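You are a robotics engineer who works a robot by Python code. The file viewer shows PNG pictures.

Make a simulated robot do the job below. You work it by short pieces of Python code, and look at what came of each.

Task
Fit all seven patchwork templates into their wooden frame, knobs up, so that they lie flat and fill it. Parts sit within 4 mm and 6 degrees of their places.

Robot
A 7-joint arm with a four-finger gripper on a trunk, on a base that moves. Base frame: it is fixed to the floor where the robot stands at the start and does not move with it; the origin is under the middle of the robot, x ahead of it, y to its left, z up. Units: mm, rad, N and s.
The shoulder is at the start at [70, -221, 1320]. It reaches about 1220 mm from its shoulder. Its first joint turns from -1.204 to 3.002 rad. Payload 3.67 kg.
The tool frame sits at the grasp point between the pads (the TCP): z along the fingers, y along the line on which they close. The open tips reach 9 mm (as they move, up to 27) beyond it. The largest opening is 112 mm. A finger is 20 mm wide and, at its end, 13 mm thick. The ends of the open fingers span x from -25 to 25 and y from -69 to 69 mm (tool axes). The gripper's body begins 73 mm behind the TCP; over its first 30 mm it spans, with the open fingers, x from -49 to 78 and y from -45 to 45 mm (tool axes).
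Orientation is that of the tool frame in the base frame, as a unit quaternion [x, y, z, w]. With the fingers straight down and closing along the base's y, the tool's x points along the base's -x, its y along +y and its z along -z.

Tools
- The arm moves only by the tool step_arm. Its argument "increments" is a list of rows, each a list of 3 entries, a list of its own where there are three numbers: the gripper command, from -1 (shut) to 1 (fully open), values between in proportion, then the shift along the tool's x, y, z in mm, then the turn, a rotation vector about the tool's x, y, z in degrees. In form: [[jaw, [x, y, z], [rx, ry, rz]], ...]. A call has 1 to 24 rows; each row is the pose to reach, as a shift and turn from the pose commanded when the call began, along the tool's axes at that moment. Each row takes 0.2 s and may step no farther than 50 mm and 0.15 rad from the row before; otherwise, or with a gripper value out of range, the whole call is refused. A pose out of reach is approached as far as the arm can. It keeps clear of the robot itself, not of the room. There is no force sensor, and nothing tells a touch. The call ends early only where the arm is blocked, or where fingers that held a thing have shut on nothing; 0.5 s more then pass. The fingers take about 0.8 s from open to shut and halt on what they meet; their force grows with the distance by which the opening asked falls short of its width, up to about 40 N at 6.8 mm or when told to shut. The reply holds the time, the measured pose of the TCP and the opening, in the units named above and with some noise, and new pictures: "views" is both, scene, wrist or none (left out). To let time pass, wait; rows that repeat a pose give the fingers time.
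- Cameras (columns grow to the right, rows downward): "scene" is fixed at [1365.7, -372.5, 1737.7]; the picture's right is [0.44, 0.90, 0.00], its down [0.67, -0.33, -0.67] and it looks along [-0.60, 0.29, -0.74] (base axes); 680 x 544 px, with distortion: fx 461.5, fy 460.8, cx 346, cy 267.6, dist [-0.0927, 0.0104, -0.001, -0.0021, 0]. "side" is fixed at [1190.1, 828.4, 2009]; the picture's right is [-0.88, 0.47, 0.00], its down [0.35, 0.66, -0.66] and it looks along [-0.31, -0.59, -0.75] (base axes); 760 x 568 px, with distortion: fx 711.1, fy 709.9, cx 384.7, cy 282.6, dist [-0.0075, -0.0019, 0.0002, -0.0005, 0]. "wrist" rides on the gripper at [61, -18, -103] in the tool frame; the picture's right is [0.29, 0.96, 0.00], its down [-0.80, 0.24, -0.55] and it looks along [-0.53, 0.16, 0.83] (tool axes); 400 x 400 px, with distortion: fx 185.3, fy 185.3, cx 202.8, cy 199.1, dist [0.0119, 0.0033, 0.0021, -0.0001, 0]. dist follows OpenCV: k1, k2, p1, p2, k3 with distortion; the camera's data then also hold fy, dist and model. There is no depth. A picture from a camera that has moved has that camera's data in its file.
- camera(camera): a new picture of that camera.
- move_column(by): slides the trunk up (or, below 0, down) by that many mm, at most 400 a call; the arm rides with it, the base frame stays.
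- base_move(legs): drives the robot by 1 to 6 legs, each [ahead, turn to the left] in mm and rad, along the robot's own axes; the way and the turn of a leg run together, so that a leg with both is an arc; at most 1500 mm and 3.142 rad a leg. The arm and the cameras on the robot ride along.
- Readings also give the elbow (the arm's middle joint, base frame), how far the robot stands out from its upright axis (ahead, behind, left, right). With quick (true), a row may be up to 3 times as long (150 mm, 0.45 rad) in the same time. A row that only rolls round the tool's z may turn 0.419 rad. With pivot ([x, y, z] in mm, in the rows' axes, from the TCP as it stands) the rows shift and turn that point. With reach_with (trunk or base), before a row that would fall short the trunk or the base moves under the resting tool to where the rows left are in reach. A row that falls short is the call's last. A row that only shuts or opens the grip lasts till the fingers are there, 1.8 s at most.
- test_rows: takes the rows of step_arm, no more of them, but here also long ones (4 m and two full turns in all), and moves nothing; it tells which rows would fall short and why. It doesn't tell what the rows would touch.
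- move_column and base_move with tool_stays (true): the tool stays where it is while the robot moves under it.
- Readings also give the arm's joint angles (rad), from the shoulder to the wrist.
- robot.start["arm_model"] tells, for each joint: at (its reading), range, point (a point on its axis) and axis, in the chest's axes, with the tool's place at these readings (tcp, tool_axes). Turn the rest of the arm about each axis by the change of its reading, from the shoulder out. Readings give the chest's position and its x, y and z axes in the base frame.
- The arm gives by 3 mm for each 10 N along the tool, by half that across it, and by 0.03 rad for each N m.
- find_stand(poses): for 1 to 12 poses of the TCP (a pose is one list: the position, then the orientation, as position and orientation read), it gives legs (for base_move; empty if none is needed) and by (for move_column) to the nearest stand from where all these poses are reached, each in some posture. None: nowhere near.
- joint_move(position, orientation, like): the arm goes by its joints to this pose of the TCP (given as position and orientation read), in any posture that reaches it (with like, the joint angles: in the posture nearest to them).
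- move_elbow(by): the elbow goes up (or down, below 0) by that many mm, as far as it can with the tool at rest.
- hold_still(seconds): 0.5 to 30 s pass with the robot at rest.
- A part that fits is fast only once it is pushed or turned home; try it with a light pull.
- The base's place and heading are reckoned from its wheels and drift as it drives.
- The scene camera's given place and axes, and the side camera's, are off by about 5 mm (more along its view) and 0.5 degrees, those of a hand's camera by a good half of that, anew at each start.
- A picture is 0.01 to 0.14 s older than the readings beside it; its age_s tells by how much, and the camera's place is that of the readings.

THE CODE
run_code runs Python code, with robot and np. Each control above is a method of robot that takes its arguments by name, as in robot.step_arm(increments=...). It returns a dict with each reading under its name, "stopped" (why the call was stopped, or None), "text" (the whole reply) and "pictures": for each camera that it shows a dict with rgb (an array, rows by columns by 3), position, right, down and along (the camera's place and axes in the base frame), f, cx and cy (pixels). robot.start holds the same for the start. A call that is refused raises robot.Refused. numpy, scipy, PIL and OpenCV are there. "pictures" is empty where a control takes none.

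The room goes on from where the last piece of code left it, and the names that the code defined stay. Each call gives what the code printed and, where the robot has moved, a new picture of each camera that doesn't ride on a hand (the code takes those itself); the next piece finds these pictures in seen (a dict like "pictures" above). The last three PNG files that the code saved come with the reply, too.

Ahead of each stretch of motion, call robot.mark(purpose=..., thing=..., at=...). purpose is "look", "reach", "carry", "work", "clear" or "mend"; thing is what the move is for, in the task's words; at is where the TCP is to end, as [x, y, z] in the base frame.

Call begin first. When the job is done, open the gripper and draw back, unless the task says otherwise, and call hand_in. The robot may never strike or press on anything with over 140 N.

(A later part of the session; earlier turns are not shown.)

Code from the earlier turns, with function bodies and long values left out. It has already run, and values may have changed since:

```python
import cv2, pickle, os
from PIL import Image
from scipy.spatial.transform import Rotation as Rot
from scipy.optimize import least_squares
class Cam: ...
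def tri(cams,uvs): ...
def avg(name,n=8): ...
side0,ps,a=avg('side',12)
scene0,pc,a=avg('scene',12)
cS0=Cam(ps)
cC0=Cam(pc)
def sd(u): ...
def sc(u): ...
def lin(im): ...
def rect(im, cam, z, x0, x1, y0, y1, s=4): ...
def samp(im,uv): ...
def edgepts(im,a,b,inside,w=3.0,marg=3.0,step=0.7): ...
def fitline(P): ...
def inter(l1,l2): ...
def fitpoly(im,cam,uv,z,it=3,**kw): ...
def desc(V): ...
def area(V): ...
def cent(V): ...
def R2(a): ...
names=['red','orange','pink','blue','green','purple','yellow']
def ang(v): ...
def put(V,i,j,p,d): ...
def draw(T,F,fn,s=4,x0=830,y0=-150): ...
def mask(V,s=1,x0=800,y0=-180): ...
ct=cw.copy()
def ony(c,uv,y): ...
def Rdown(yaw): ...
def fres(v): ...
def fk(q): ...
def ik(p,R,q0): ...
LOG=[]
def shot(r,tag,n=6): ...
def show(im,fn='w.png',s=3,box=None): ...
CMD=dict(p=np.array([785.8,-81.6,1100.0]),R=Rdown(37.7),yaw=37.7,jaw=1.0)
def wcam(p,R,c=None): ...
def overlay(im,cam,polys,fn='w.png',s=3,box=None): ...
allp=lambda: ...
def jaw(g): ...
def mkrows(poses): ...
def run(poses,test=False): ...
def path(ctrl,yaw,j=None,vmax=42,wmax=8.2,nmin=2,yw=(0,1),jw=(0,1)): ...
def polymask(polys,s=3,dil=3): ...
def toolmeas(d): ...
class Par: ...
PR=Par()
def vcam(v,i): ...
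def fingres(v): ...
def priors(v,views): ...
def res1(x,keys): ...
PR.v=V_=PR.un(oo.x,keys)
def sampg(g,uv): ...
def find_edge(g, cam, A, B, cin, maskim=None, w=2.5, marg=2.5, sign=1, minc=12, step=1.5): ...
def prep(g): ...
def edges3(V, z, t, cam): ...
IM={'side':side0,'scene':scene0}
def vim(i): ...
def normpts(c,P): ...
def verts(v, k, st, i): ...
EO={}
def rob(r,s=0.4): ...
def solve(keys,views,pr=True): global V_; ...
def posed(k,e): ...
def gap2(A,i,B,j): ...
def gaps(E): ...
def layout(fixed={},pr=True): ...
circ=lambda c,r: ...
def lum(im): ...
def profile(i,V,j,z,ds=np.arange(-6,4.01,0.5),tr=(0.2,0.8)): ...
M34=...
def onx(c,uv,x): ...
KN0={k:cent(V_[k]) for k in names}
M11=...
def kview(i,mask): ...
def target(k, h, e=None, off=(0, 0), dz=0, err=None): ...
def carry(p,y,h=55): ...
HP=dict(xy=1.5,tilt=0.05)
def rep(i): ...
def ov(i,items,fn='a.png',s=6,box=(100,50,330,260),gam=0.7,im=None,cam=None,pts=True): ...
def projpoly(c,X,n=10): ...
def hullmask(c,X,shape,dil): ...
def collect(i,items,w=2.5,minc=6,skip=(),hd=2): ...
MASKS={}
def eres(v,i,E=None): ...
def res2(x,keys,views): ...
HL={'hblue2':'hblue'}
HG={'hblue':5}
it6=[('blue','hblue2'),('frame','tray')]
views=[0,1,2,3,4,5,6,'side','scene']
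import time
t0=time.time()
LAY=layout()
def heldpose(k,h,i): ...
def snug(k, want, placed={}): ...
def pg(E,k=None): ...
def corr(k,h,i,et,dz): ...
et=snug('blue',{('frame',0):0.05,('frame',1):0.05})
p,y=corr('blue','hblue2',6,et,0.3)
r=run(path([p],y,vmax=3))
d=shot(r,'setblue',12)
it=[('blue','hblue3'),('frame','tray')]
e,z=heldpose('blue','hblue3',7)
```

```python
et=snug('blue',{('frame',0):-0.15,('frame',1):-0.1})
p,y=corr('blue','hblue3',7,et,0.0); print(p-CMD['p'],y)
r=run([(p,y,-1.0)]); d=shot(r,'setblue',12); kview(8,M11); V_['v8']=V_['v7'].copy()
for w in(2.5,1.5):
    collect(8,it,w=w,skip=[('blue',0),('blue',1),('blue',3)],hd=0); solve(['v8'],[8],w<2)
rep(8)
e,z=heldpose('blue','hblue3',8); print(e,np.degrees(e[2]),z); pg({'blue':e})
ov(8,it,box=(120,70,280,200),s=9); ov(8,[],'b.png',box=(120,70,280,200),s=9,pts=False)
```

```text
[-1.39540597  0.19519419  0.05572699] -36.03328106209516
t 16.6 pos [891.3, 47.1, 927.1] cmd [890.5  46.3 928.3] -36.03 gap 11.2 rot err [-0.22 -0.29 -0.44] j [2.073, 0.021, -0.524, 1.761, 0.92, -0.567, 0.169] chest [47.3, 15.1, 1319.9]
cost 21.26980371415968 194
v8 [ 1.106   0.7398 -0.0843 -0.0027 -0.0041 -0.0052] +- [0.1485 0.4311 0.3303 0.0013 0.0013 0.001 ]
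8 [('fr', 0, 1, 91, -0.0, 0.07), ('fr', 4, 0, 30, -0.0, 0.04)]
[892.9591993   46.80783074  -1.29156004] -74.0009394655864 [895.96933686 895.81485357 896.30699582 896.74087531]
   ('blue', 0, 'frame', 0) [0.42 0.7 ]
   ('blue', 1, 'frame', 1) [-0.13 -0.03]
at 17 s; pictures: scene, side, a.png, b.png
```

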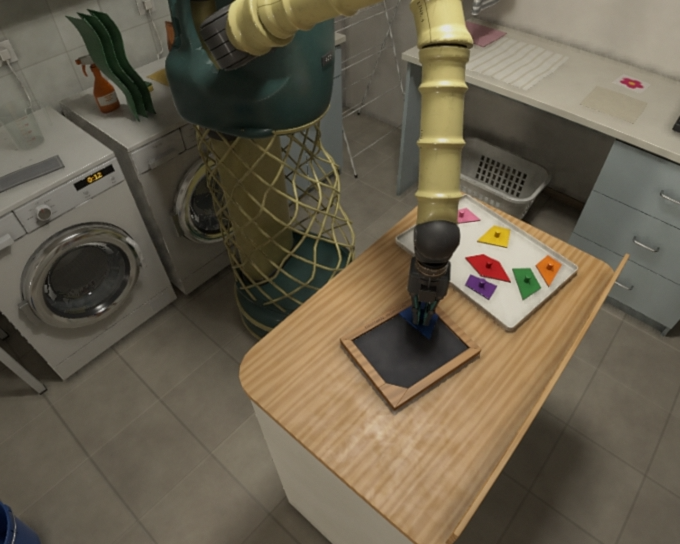

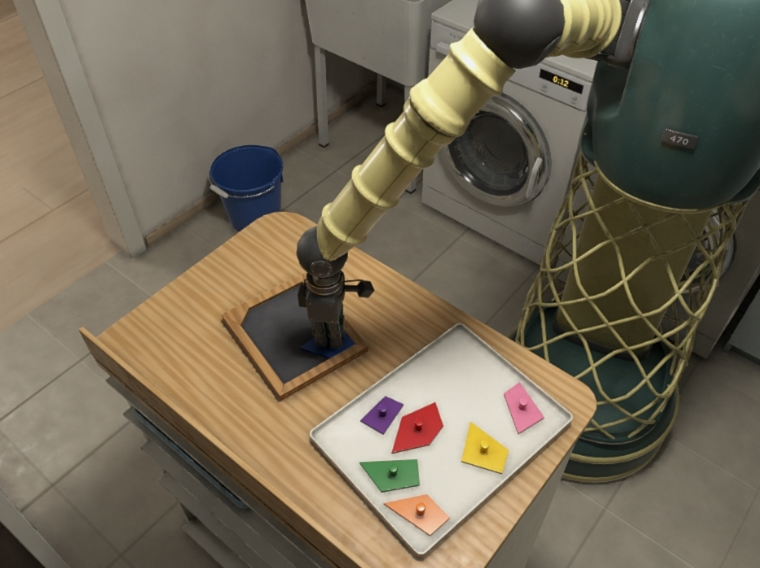

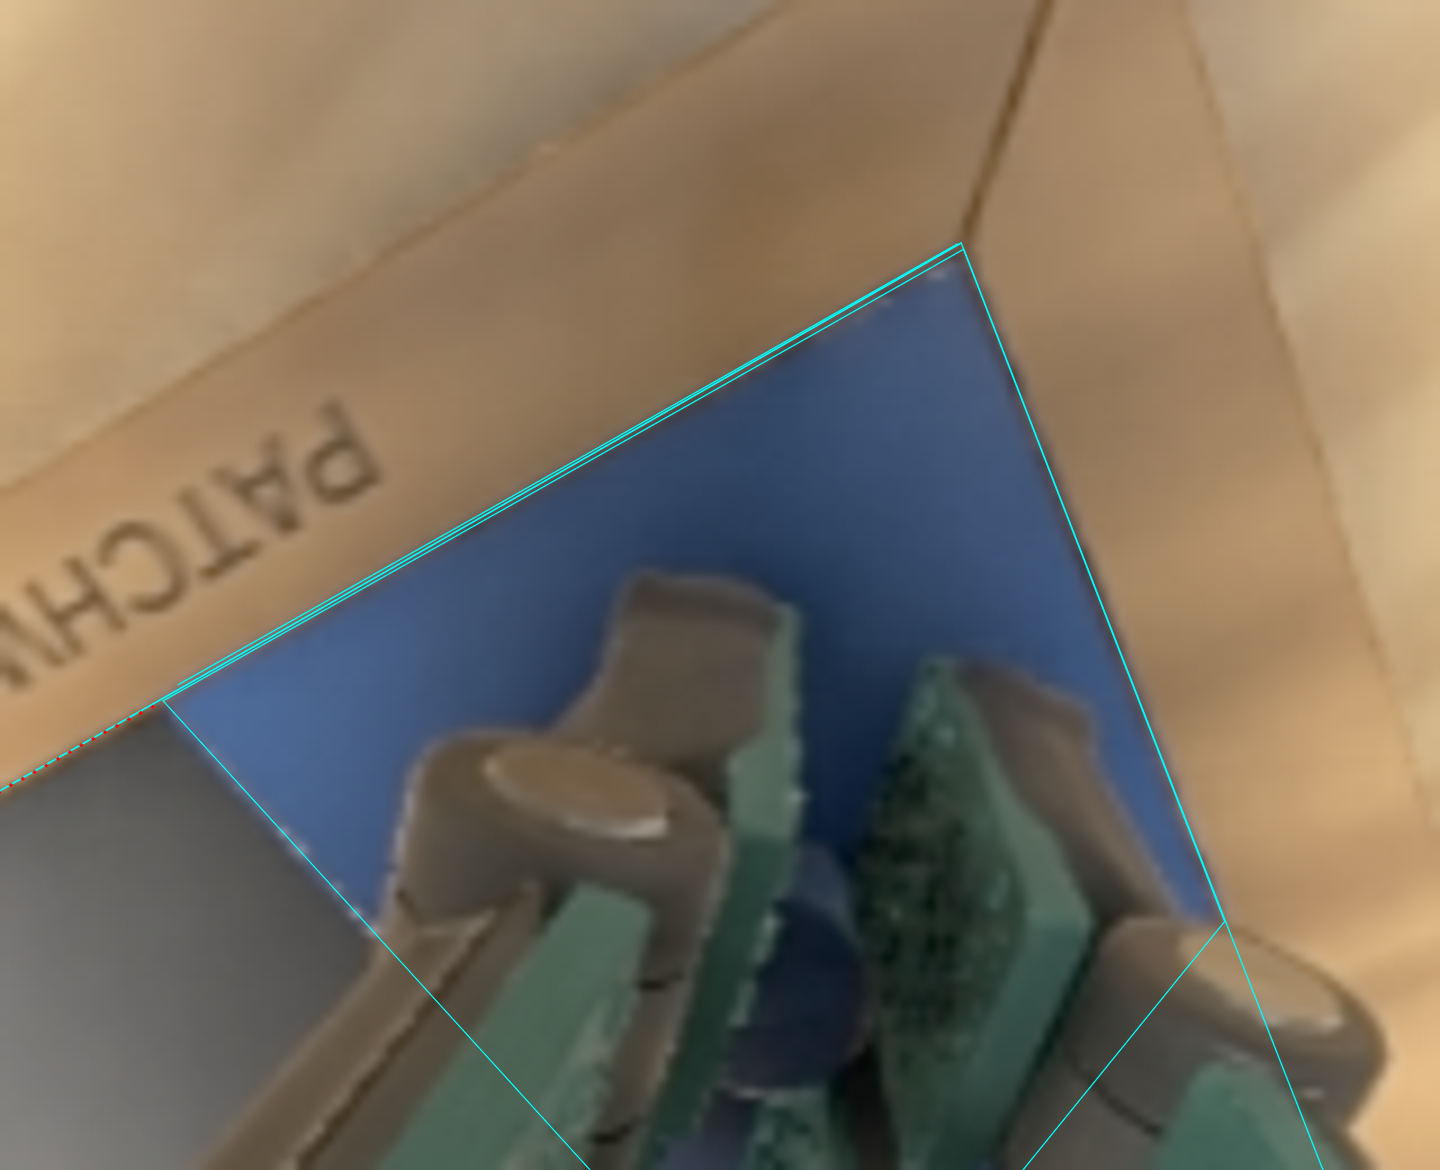

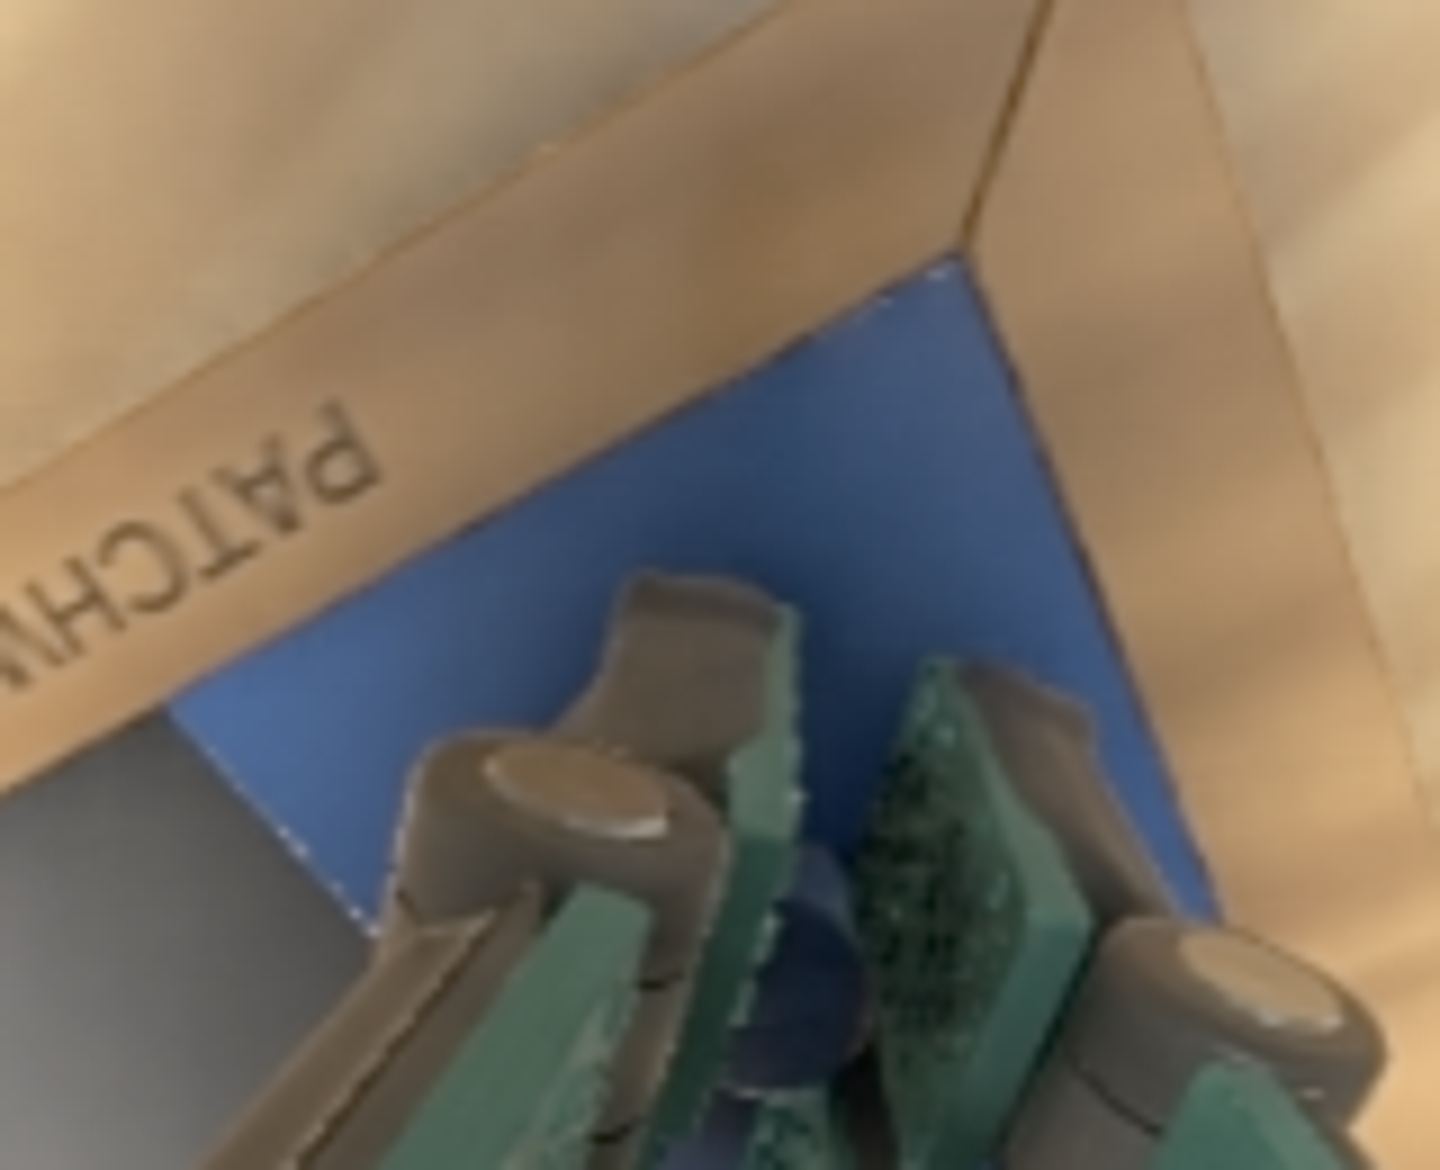

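```python
s1,_,_=avg('side',6); c1,_,_=avg('scene',6)
def dif(a,b,box,s=6):
    D=np.clip(128+3*(lum(a)-lum(b)),0,255).astype(np.uint8); I=Image.fromarray(D).crop(box); return I.resize((I.width*s,I.height*s),Image.BICUBIC)
dif(s1,side0,(200,260,390,410)).save('a.png'); dif(c1,scene0,(325,280,495,420)).save('b.png')
```

```text
at 17 s; pictures: a.png, b.png
```

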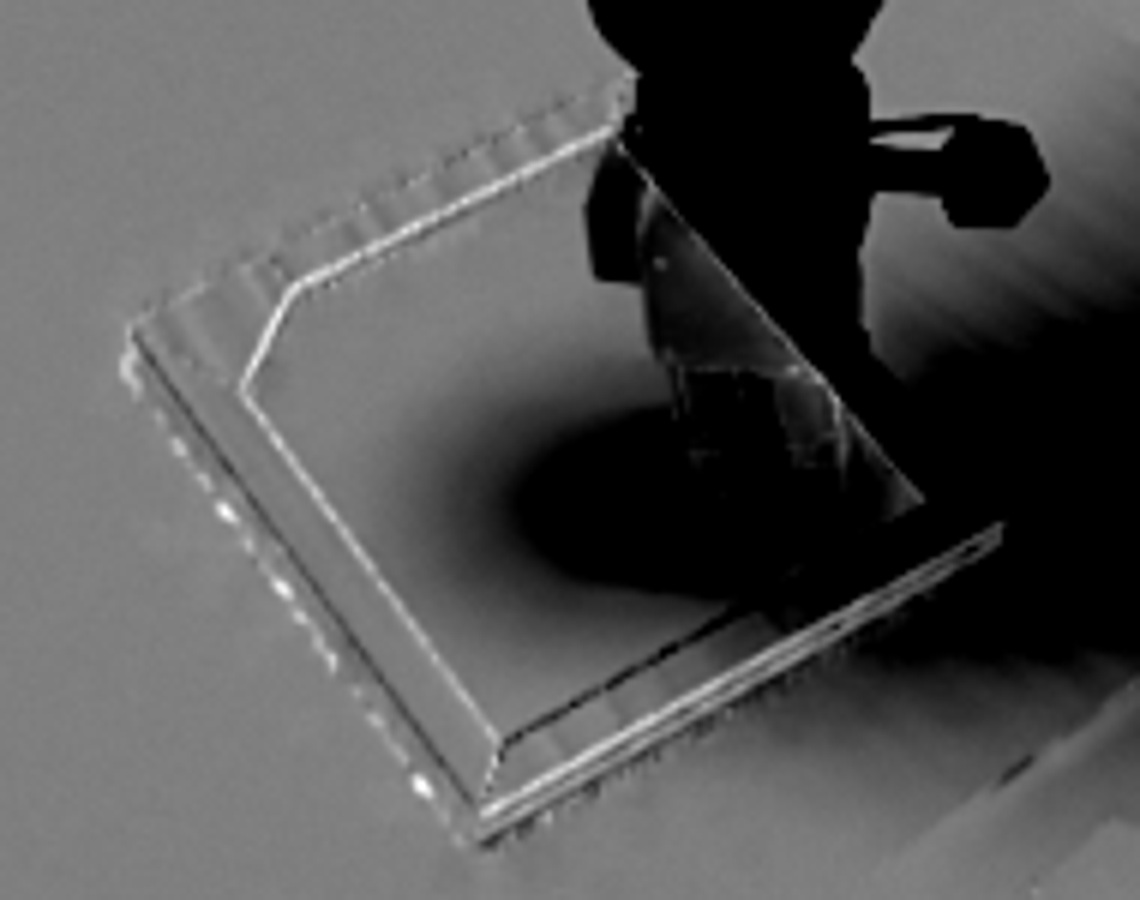

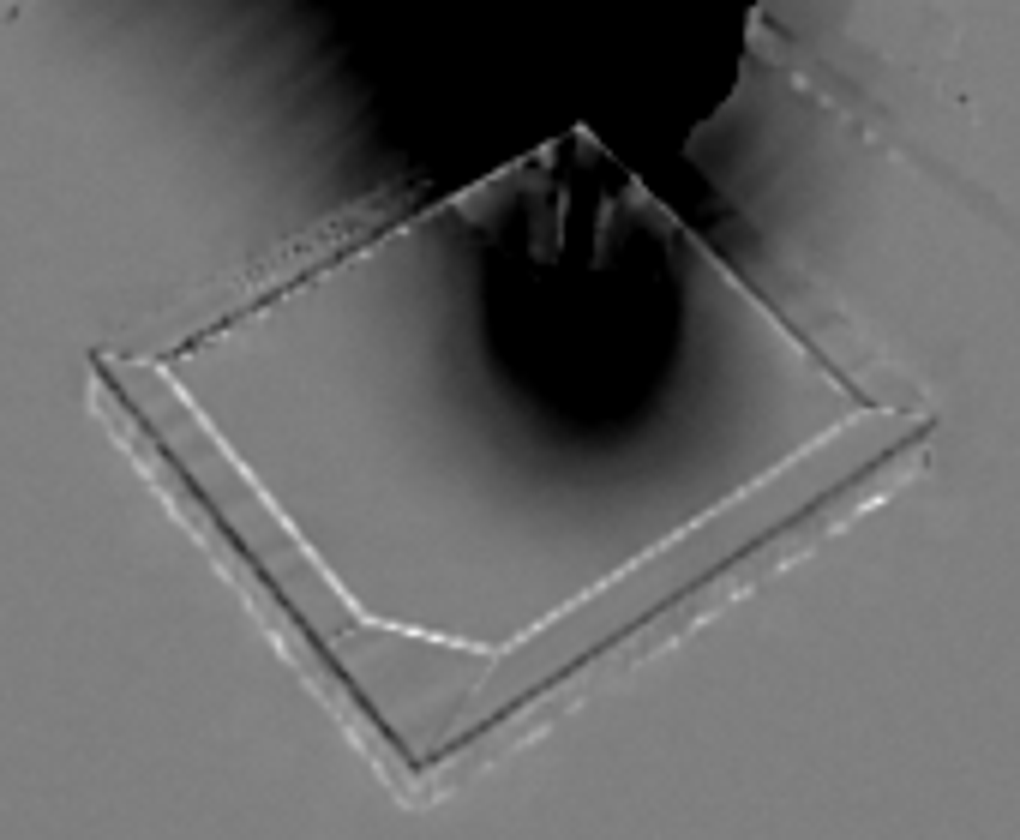

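```python
FC_=np.array([942.6,-11.8]); FSV={}   # view -> frame state key
def fmap(v,i,P):
    if i not in FSV: return P
    f=v[FSV[i]]; return (P-FC_)@R2(f[2]).T+FC_+f[:2]
def finv(f,e): return np.r_[R2(-f[2])@(e[:2]-FC_-f[:2])+FC_,e[2]-f[2]]
def ffwd(f,e): return np.r_[R2(f[2])@(e[:2]-FC_)+FC_+f[:2],e[2]+f[2]]
def verts(v,k,st,i):
    V=v[k];n=len(V)
    if k=='frame':
        X=np.c_[fmap(v,i,V),np.full(n,v['zr'][0])]; return X,X
    if st=='tray':
        X=np.c_[V,np.full(n,v['zt'][0])]; return X,X-[0,0,v['th'][0]]
    L=V-KN0[k]; e=v[st]
    if st.startswith('pl'):
        X=np.c_[fmap(v,i,L@R2(e[2]).T+e[:2]),np.full(n,v['zp'][0])]; return X,X-[0,0,v['th'][0]]
    if isinstance(i,str): i=int(i.split('_')[1])
    p,R=LOG[i]['cmd']; ev=v['v%d'%i]; Ru=Rot.from_rotvec(ev[3:])*R*Rdown(0).inv()
    Rp_=Ru*Rot.from_rotvec([e[3],e[4],0])*Rot.from_rotvec([0,0,e[5]]); o_=p+ev[:3]+Ru.apply(e[:3])
    return o_+Rp_.apply(np.c_[L,np.zeros(n)]),o_+Rp_.apply(np.c_[L,np.full(n,-v['th'][0])])
def vcam(v,i):
    if isinstance(i,str): return cS0.adj(v['side']) if i.startswith('side') else cC0.adj(v['scene'])
    p,R=LOG[i]['cmd']; e=v['v%d'%i]
    return wcam(p+e[:3],Rot.from_rotvec(e[3:])*R,ct.adj(v['mount']))
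def handmask(c,shape):
    M=CMD['R'].as_matrix(); m=np.zeros(shape,np.uint8); hw=max((CMD['jaw']+1)*28,6)
    for bx in [((-27,27),(-hw-16,hw+16),(-20,28)),((-28,28),(-hw-28,hw+28),(-75,-15)),((-50,50),(-48,48),(-180,-65)),((40,85),(-45,10),(-135,-85)),((-55,55),(-55,55),(-330,-160))]:
        X=np.array([[x,y,z] for x in bx[0] for y in bx[1] for z in bx[2]])@M.T+CMD['p']; m|=hullmask(c,X,shape,1)
    return m
def fixed(i,fs,items,n=6,w=1.5,skip=()):
    out=[]
    for nm in('side','scene'):
        key='%s_%d'%(nm,i); IM[key]=avg(nm,n)[0]; MASKS[key]=handmask(vcam(V_,key),IM[key].shape[:2]); FSV[key]=fs; collect(key,items,w=w,skip=skip); out.append(key)
    return out
V_['f1']=np.zeros(3); fv=fixed(8,'f1',[('frame','tray')])
solve(['f1'],fv); [rep(k) for k in fv]
FSV[8]='f1'; solve(['v8'],[8])
robot.mark(purpose='clear',thing='blue patchwork template',at=[float(CMD['p'][0]),float(CMD['p'][1]),965])
p=CMD['p'].copy(); y=CMD['yaw']
r=run([(p,y,jaw(18)),(p,y,jaw(34)),(p+[0,0,10],y,jaw(34)),(p+[0,0,32],y,jaw(34))]); d=shot(r,'relblue',12); kview(9,M34); FSV[9]='f1'
V_['plblue']=snug('blue',{('frame',0):0.3,('frame',1):0.3})
it=[('blue','plblue'),('frame','tray')]
show(d['im'],'b.png')
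ov(9,it,box=(60,50,300,250),s=6)
```

```text
cost 26.119933820617906 354
f1 [-0.772   0.7389  0.0009] +- [0.087  0.0951 0.0014]
side_8 [('fr', 0, 0, 6, 0.09, 0.14), ('fr', 1, 1, 50, 0.03, 0.13), ('fr', 2, 1, 46, 0.01, 0.06), ('fr', 3, 0, 10, -0.14, 0.06), ('fr', 4, 0, 26, -0.15, 0.07)]
scene_8 [('fr', 0, 0, 40, -0.05, 0.09), ('fr', 1, 0, 28, -0.17, 0.07), ('fr', 2, 1, 47, 0.07, 0.05), ('fr', 3, 1, 12, 0.07, 0.08), ('fr', 4, 1, 34, 0.02, 0.06)]
cost 20.445608509014214 194
v8 [ 0.4972  0.8335 -0.4241 -0.0023 -0.004  -0.0051] +- [0.149  0.4309 0.3301 0.0013 0.0013 0.0011]
t 18.3 pos [890.5, 45.8, 960.6] cmd [890.5  46.3 960.3] -36.03 gap 33.7 rot err [ 0.11 -0.04  0.03] j [2.119, 0.003, -0.546, 1.78, 0.89, -0.606, 0.183] chest [46.9, 15.3, 1319.9]
at 18 s; pictures: scene, side, b.png, a.png
```

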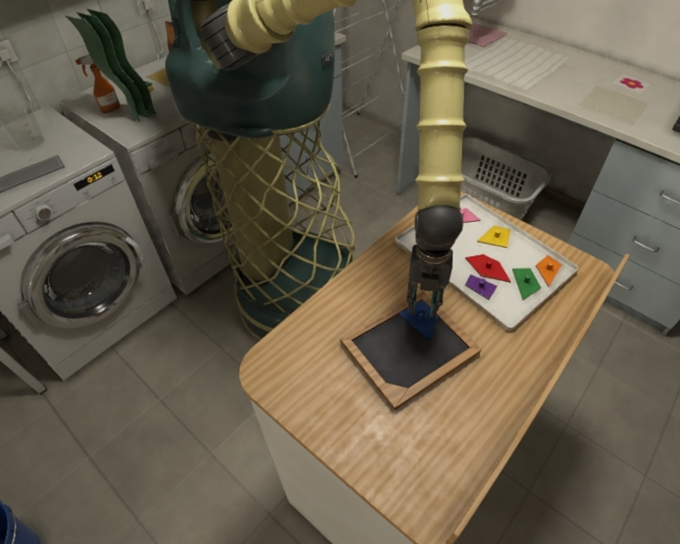

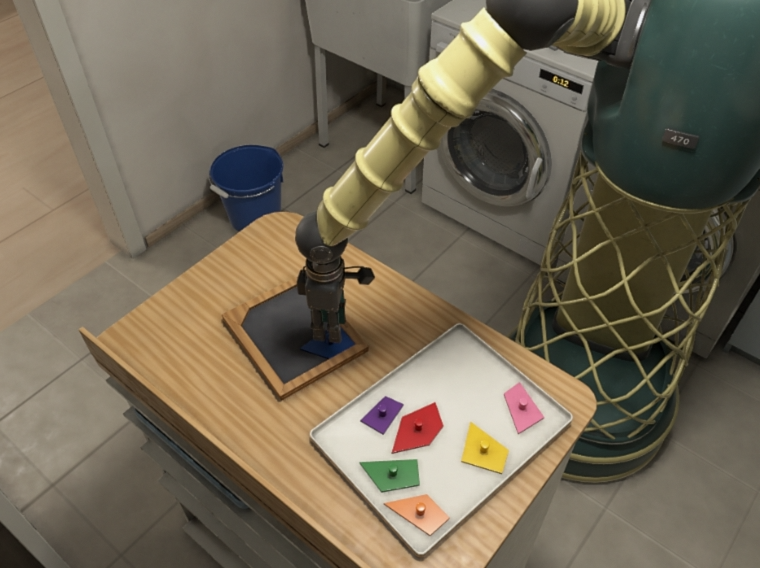

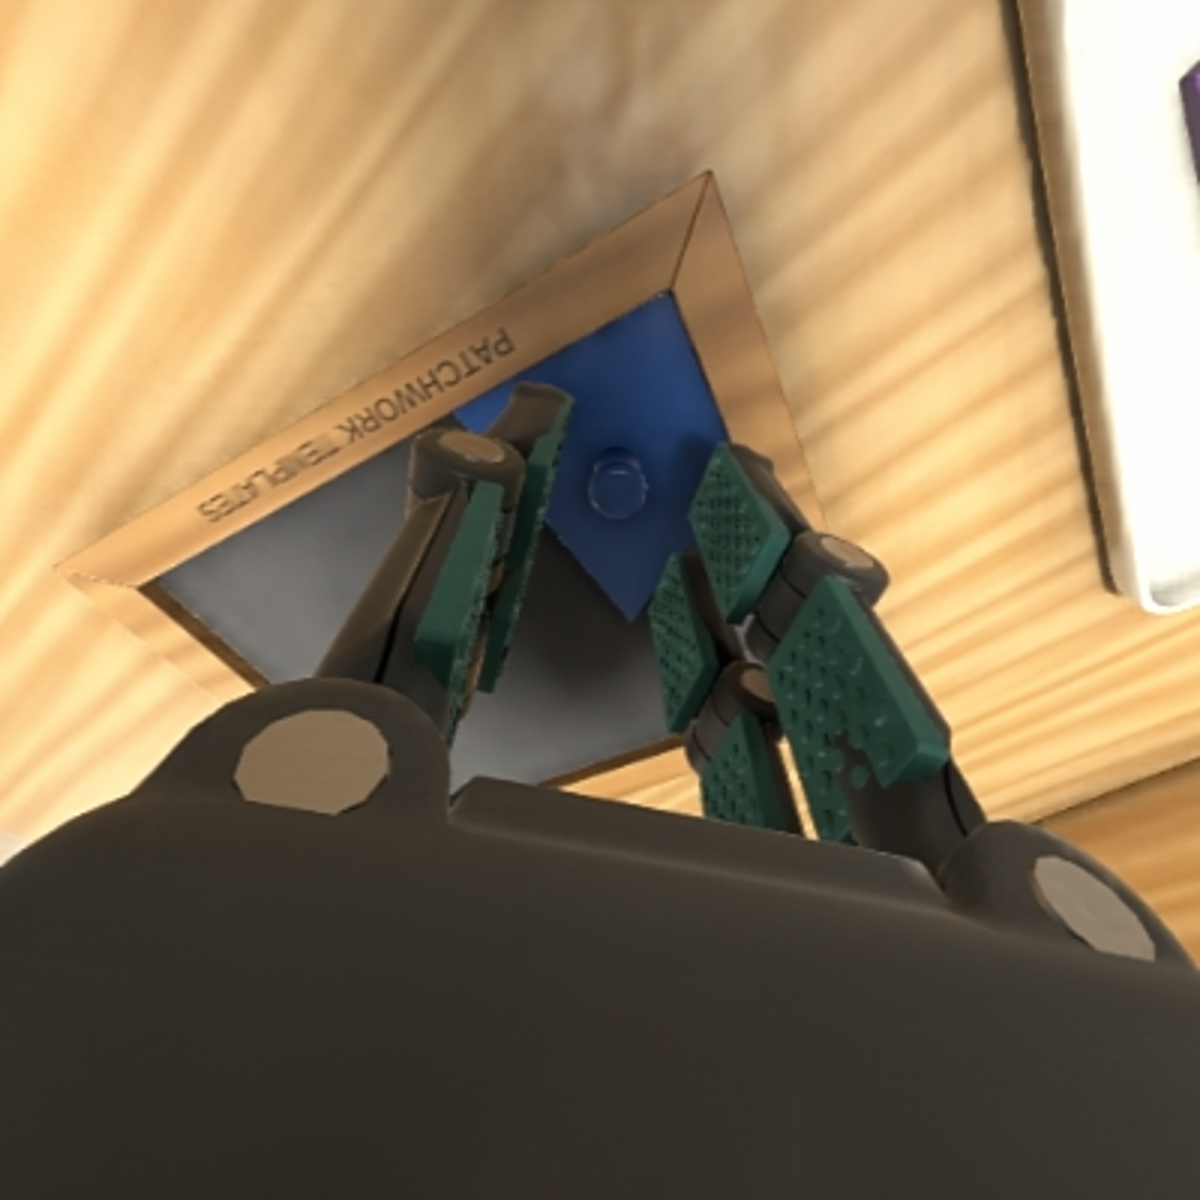

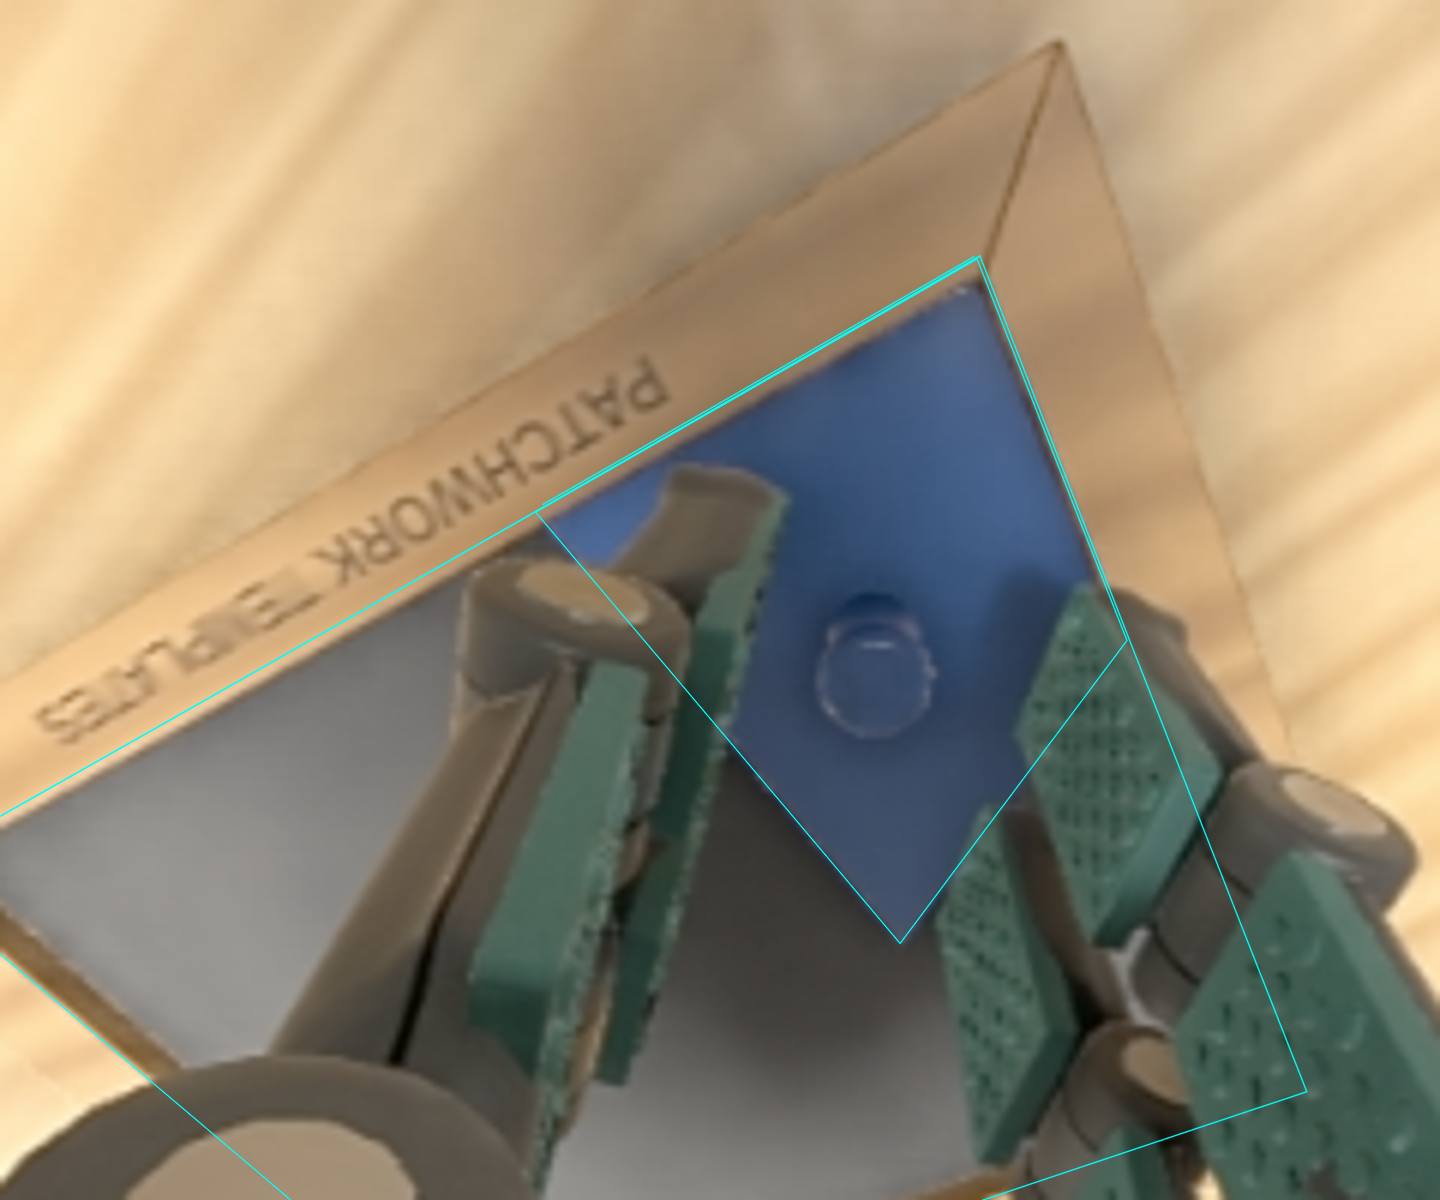

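```python
V_['f2']=V_['f1'].copy(); FSV[9]='f2'
fv=fixed(9,'f2',it,skip=[('blue',0),('blue',1)],w=2)
solve(['f2'],fv); [rep(k) for k in fv]
for w in(4,2):
    collect(9,it,w=w,skip=[('blue',0),('blue',1)],minc=4); solve(['v9','plblue','f2'],[9]+fv,w==2)
rep(9); [rep(k) for k in fv]; pg({'blue':V_['plblue']})
ov(9,it,box=(60,50,300,280),s=6); ov(9,[],'b.png',box=(140,80,260,220),s=9,pts=False); ov(fv[1],it,'c.png',box=(335,290,485,410),s=9)
```

```text
cost 46.56882565529074 393
f2 [-1.0885  1.2771  0.0001] +- [0.0831 0.0806 0.0013]
side_9 [('bl', 2, 2, 18, 0.18, 0.09), ('bl', 3, 2, 6, -0.09, 0.12), ('fr', 0, 0, 9, 0.15, 0.09), ('fr', 1, 1, 52, -0.04, 0.08), ('fr', 2, 1, 46, 0.02, 0.06), ('fr', 3, 0, 10, -0.03, 0.04), ('fr', 4, 0, 28, -0.05, 0.04)]
scene_9 [('bl', 3, 2, 7, 0.15, 0.63), ('fr', 0, 0, 41, -0.01, 0.1), ('fr', 1, 0, 28, -0.06, 0.05), ('fr', 2, 1, 47, -0.0, 0.05), ('fr', 3, 1, 12, 0.01, 0.08), ('fr', 4, 1, 34, 0.01, 0.05)]
cost 61.474198945612585 661
v9 [-1.6688  1.0671  1.285   0.0024 -0.001   0.0008] +- [0.1357 0.1296 0.1819 0.0011 0.0011 0.0011]
plblue [893.1516  46.6279  -1.2811] +- [0.2398 0.1443 0.0039]
f2 [-1.1063  1.1639  0.0007] +- [0.084  0.0862 0.0011]
9 [('bl', 3, 2, 27, -0.09, 0.15), ('fr', 0, 1, 131, -0.05, 0.16), ('fr', 1, 0, 35, -0.04, 0.11), ('fr', 2, 0, 26, -0.1, 0.06), ('fr', 4, 0, 31, 0.05, 0.03)]
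side_9 [('bl', 2, 2, 18, 0.0, 0.06), ('bl', 3, 2, 6, 0.0, 0.12), ('fr', 0, 0, 9, 0.12, 0.1), ('fr', 1, 1, 52, 0.03, 0.08), ('fr', 2, 1, 46, 0.03, 0.06), ('fr', 3, 0, 10, -0.06, 0.04), ('fr', 4, 0, 28, -0.08, 0.04)]
scene_9 [('bl', 3, 2, 7, 0.03, 0.68), ('fr', 0, 0, 41, -0.01, 0.1), ('fr', 1, 0, 28, -0.03, 0.05), ('fr', 2, 1, 47, 0.02, 0.05), ('fr', 3, 1, 12, -0.02, 0.08), ('fr', 4, 1, 34, -0.04, 0.05)]
   ('blue', 0, 'frame', 0) [0.95 0.51]
   ('blue', 1, 'frame', 1) [ 0.47 -0.03]
at 18 s; pictures: a.png, b.png, c.png
```

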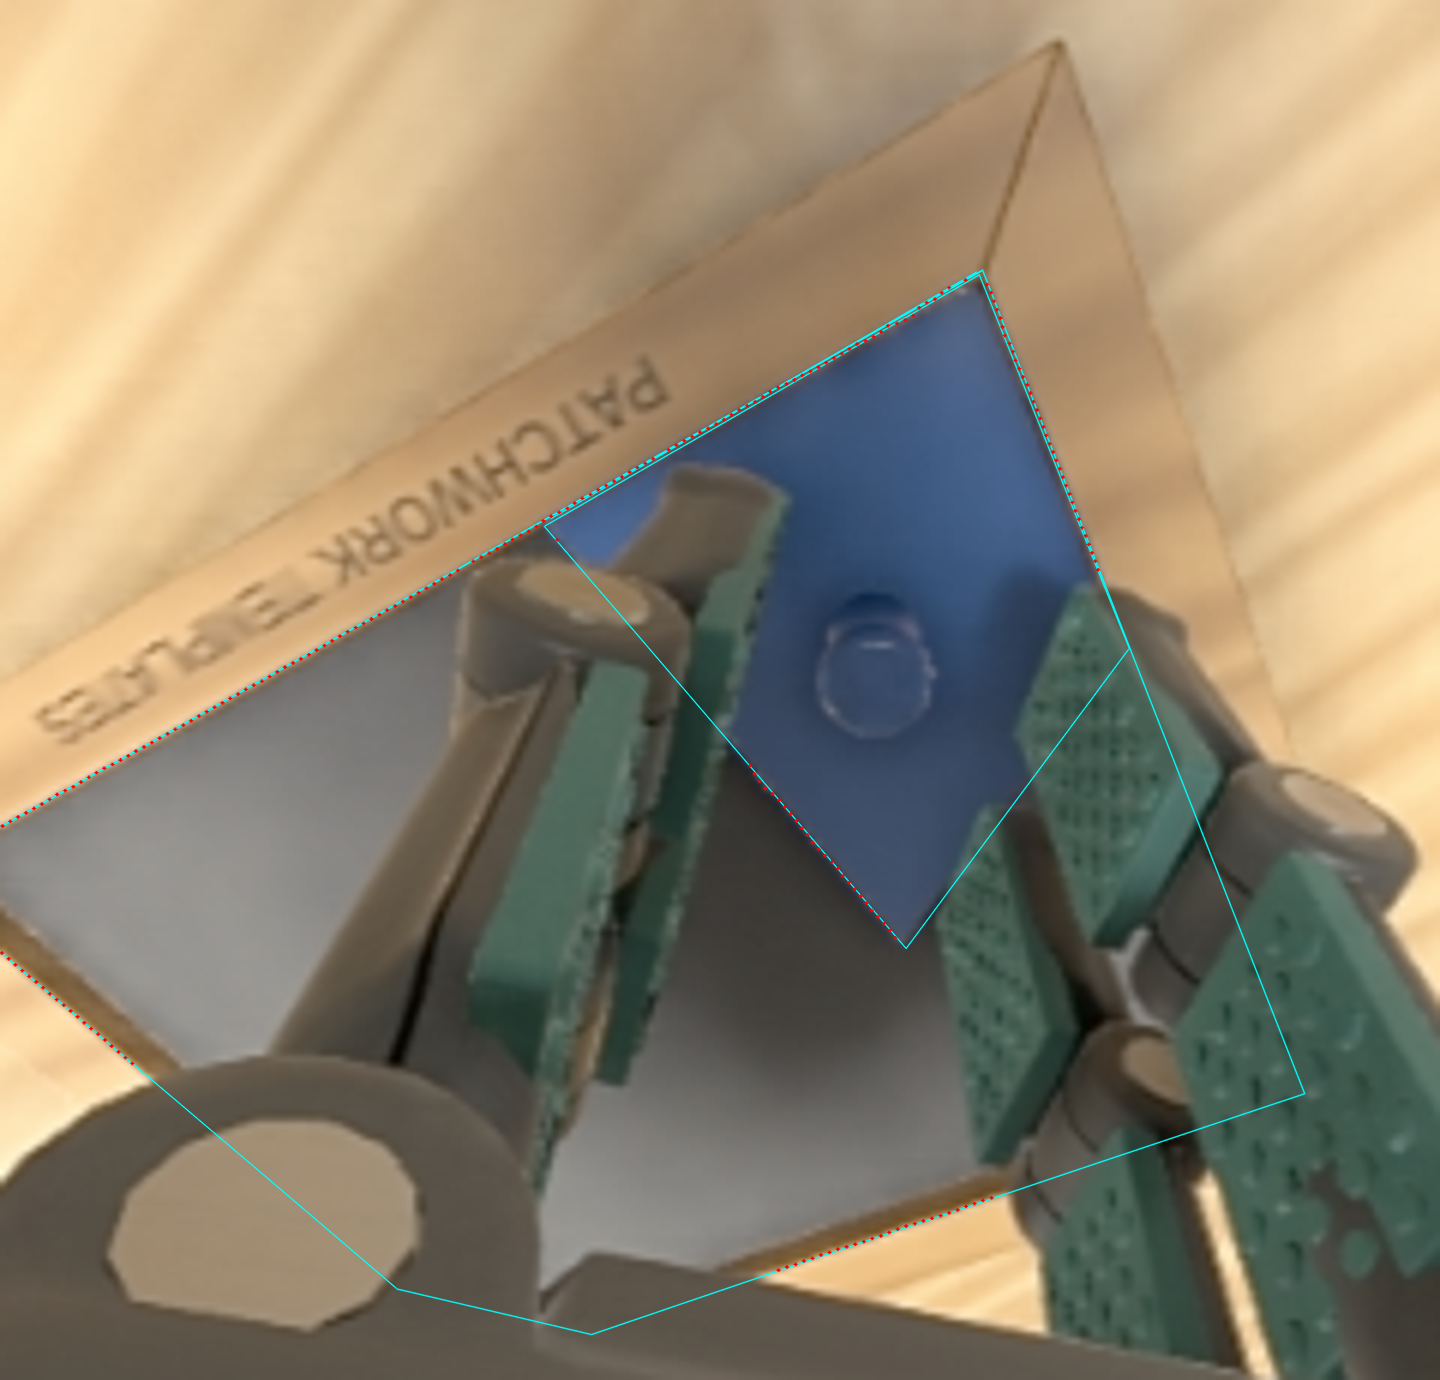

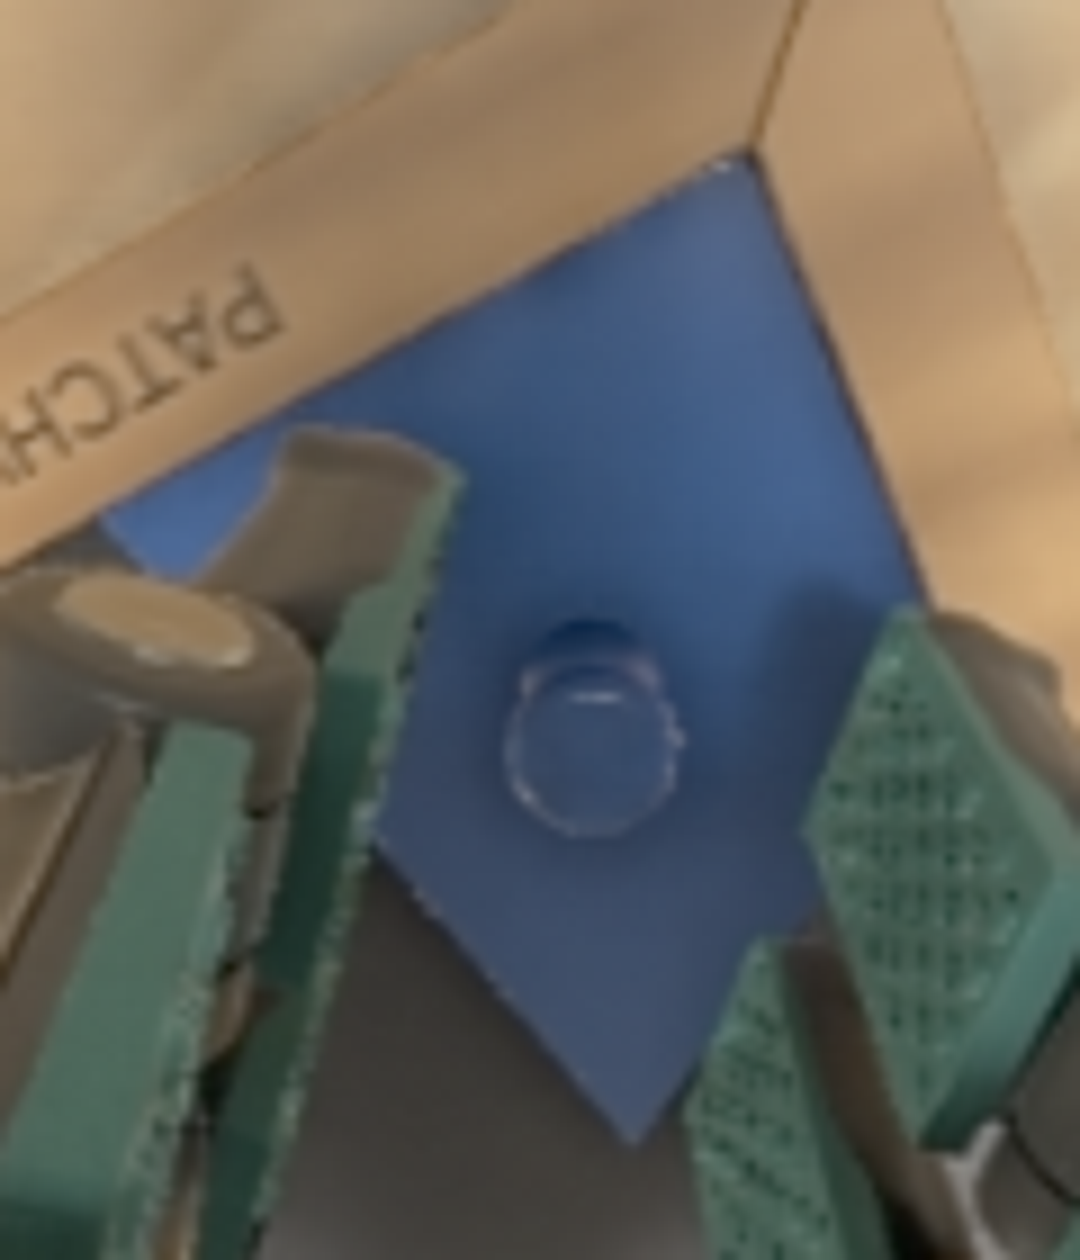

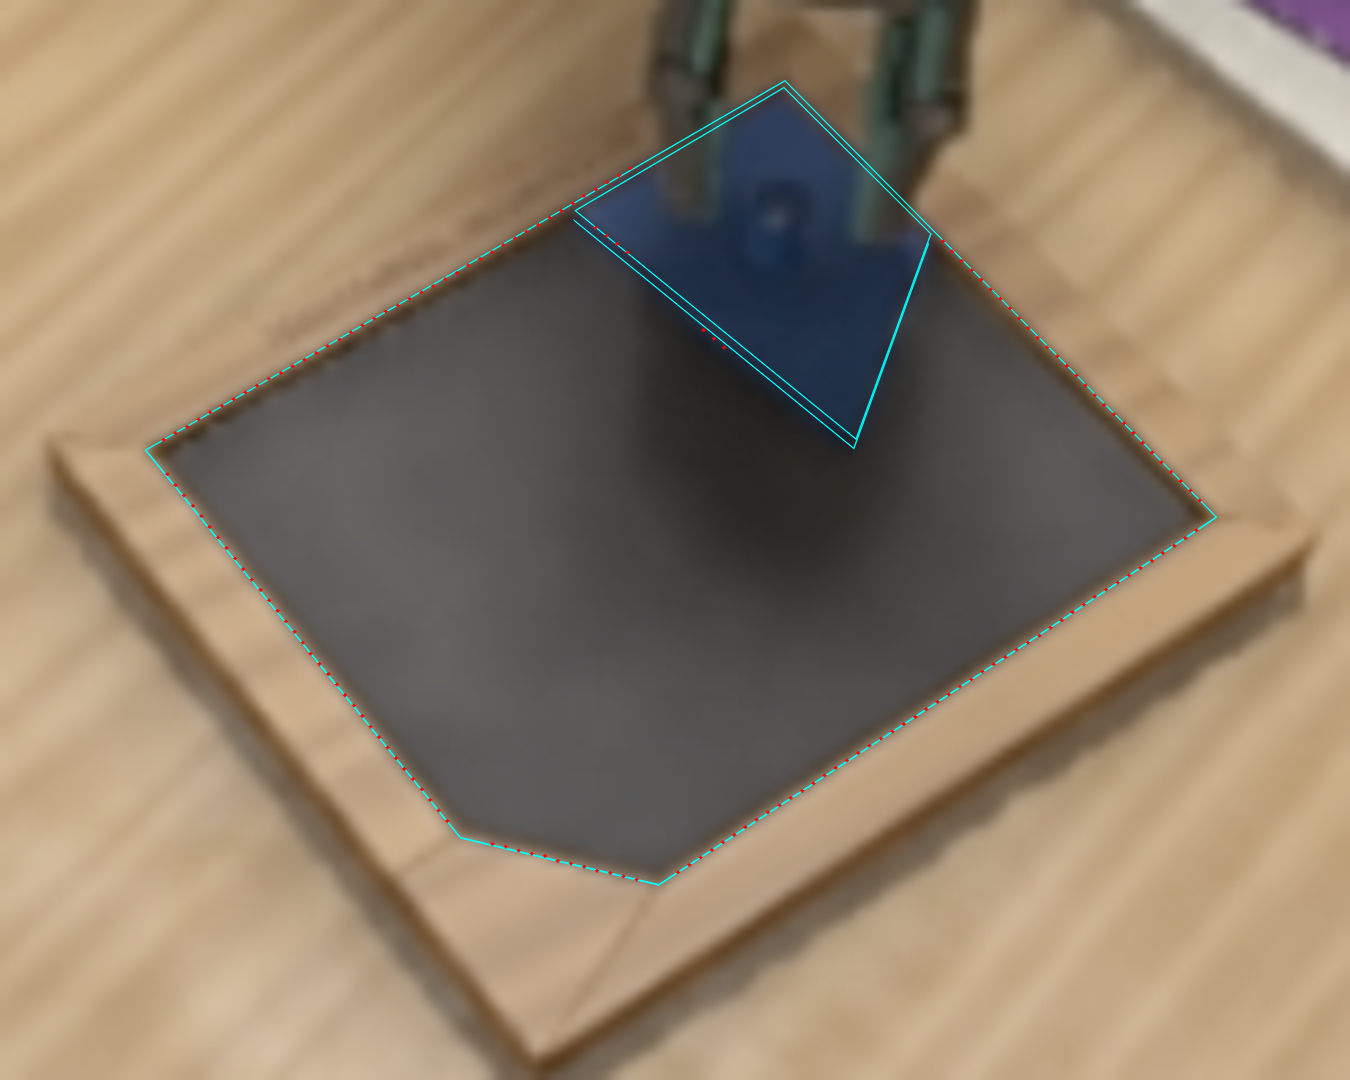

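```python
def reach(k,yaw,h=45):
    g=np.r_[KN0[k]-R2(np.radians(yaw))@[0.8,0.4]-[0.2,0.6],918.3]; p0=CMD['p'].copy()
    top=max(p0[2],g[2]+h)+15
    ps=path([np.r_[p0[:2]*0.85+g[:2]*0.15,top],np.r_[p0[:2]*0.1+g[:2]*0.9,top+10],g+[0,0,h+20],g+[0,0,22]],yaw,jaw(34),yw=(0,0.92))
    return ps+[(g+[0,0,10],yaw,jaw(34)),(g,yaw,jaw(34))]
KN1={k:cent(V_[k]) for k in names}; print({k:(KN1[k]-KN0[k]).round(2) for k in names})
for k in names:
    if k!='blue': KN0[k]=KN1[k]
LAY=layout(pr=False)
ps_=reach('green',58)
for a in ps_: print(a[0].round(1),round(a[1],1))
print(run(ps_,True)['text'])
robot.mark(purpose='reach',thing='green patchwork template',at=[float(a) for a in ps_[-1][0].round(1)])
r=run(ps_); d=shot(r,'pregreen',10); i=len(LOG)-1; kview(i,M34)
left=[k for k in names if k!='blue']
it=[(k,'tray') for k in left]
for w in(3.5,2):
    collect(i,it,w=w,minc=10); solve(['v%d'%i],[i],w==2)
rep(i); ov(i,it,box=(0,0,400,300),s=4)
```

```text
{'red': array([ 0.04, -0.43]), 'orange': array([ 0.01, -0.67]), 'pink': array([ 0.39, -0.37]), 'blue': array([ 0.21, -0.21]), 'green': array([-0.06, -0.56]), 'purple': array([-0.07, -0.38]), 'yellow': array([ 0.21, -0.51])}
[890.7  49.8 961.6] -33.7
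[891.5  60.7 964.5] -27.0
[892.7  79.2 968. ] -19.2
[894.6 105.  971.6] -11.5
[896.5 133.1 974.5] -3.7
[898.5 161.2 976.8] 4.0
[900.4 189.4 978.5] 11.8
[902.4 217.5 979.6] 19.5
[904.4 245.7 979.8] 27.2
[906.3 273.9 979. ] 35.0
[908.3 302.  976. ] 42.7
[910.  326.8 968.5] 50.5
[910.9 339.5 955.1] 56.5
[911.1 341.7 944.1] 58.0
[911.1 341.8 940.3] 58.0
[911.1 341.8 928.3] 58
[911.1 341.8 918.3] 58
every row is in reach
t 22.0 pos [912.5, 341.4, 918.6] cmd [911.1 341.8 918.3] 58 gap 33.7 rot err [ 0.06 -0.1  -0.1 ] j [1.967, -0.096, -0.23, 1.319, 0.393, -0.696, -0.665] chest [47.1, 15.7, 1319.8]
cost 96.02619268991465 527
v10 [ 1.0703 -0.2221 -0.6481  0.0004  0.0008 -0.0004] +- [0.0461 0.046  0.0609 0.0009 0.0007 0.0004]
10 [('re', 2, 0, 58, -0.08, 0.09), ('re', 3, 0, 57, -0.03, 0.6), ('re', 4, 1, 82, -0.0, 0.15), ('or', 0, 1, 26, -0.11, 0.02), ('or', 3, 0, 41, -0.15, 0.23), ('gr', 0, 1, 64, -0.05, 0.4), ('gr', 1, 0, 9, 0.1, 0.06), ('gr', 2, 0, 9, 0.06, 0.12), ('gr', 3, 0, 13, -0.01, 0.06), ('pu', 1, 1, 27, -0.06, 0.05), ('pu', 2, 1, 27, -0.06, 0.06), ('ye', 2, 1, 9, 1.36, 1.03), ('ye', 3, 1, 32, -0.0, 0.05)]
at 22 s; pictures: scene, side, a.png
```

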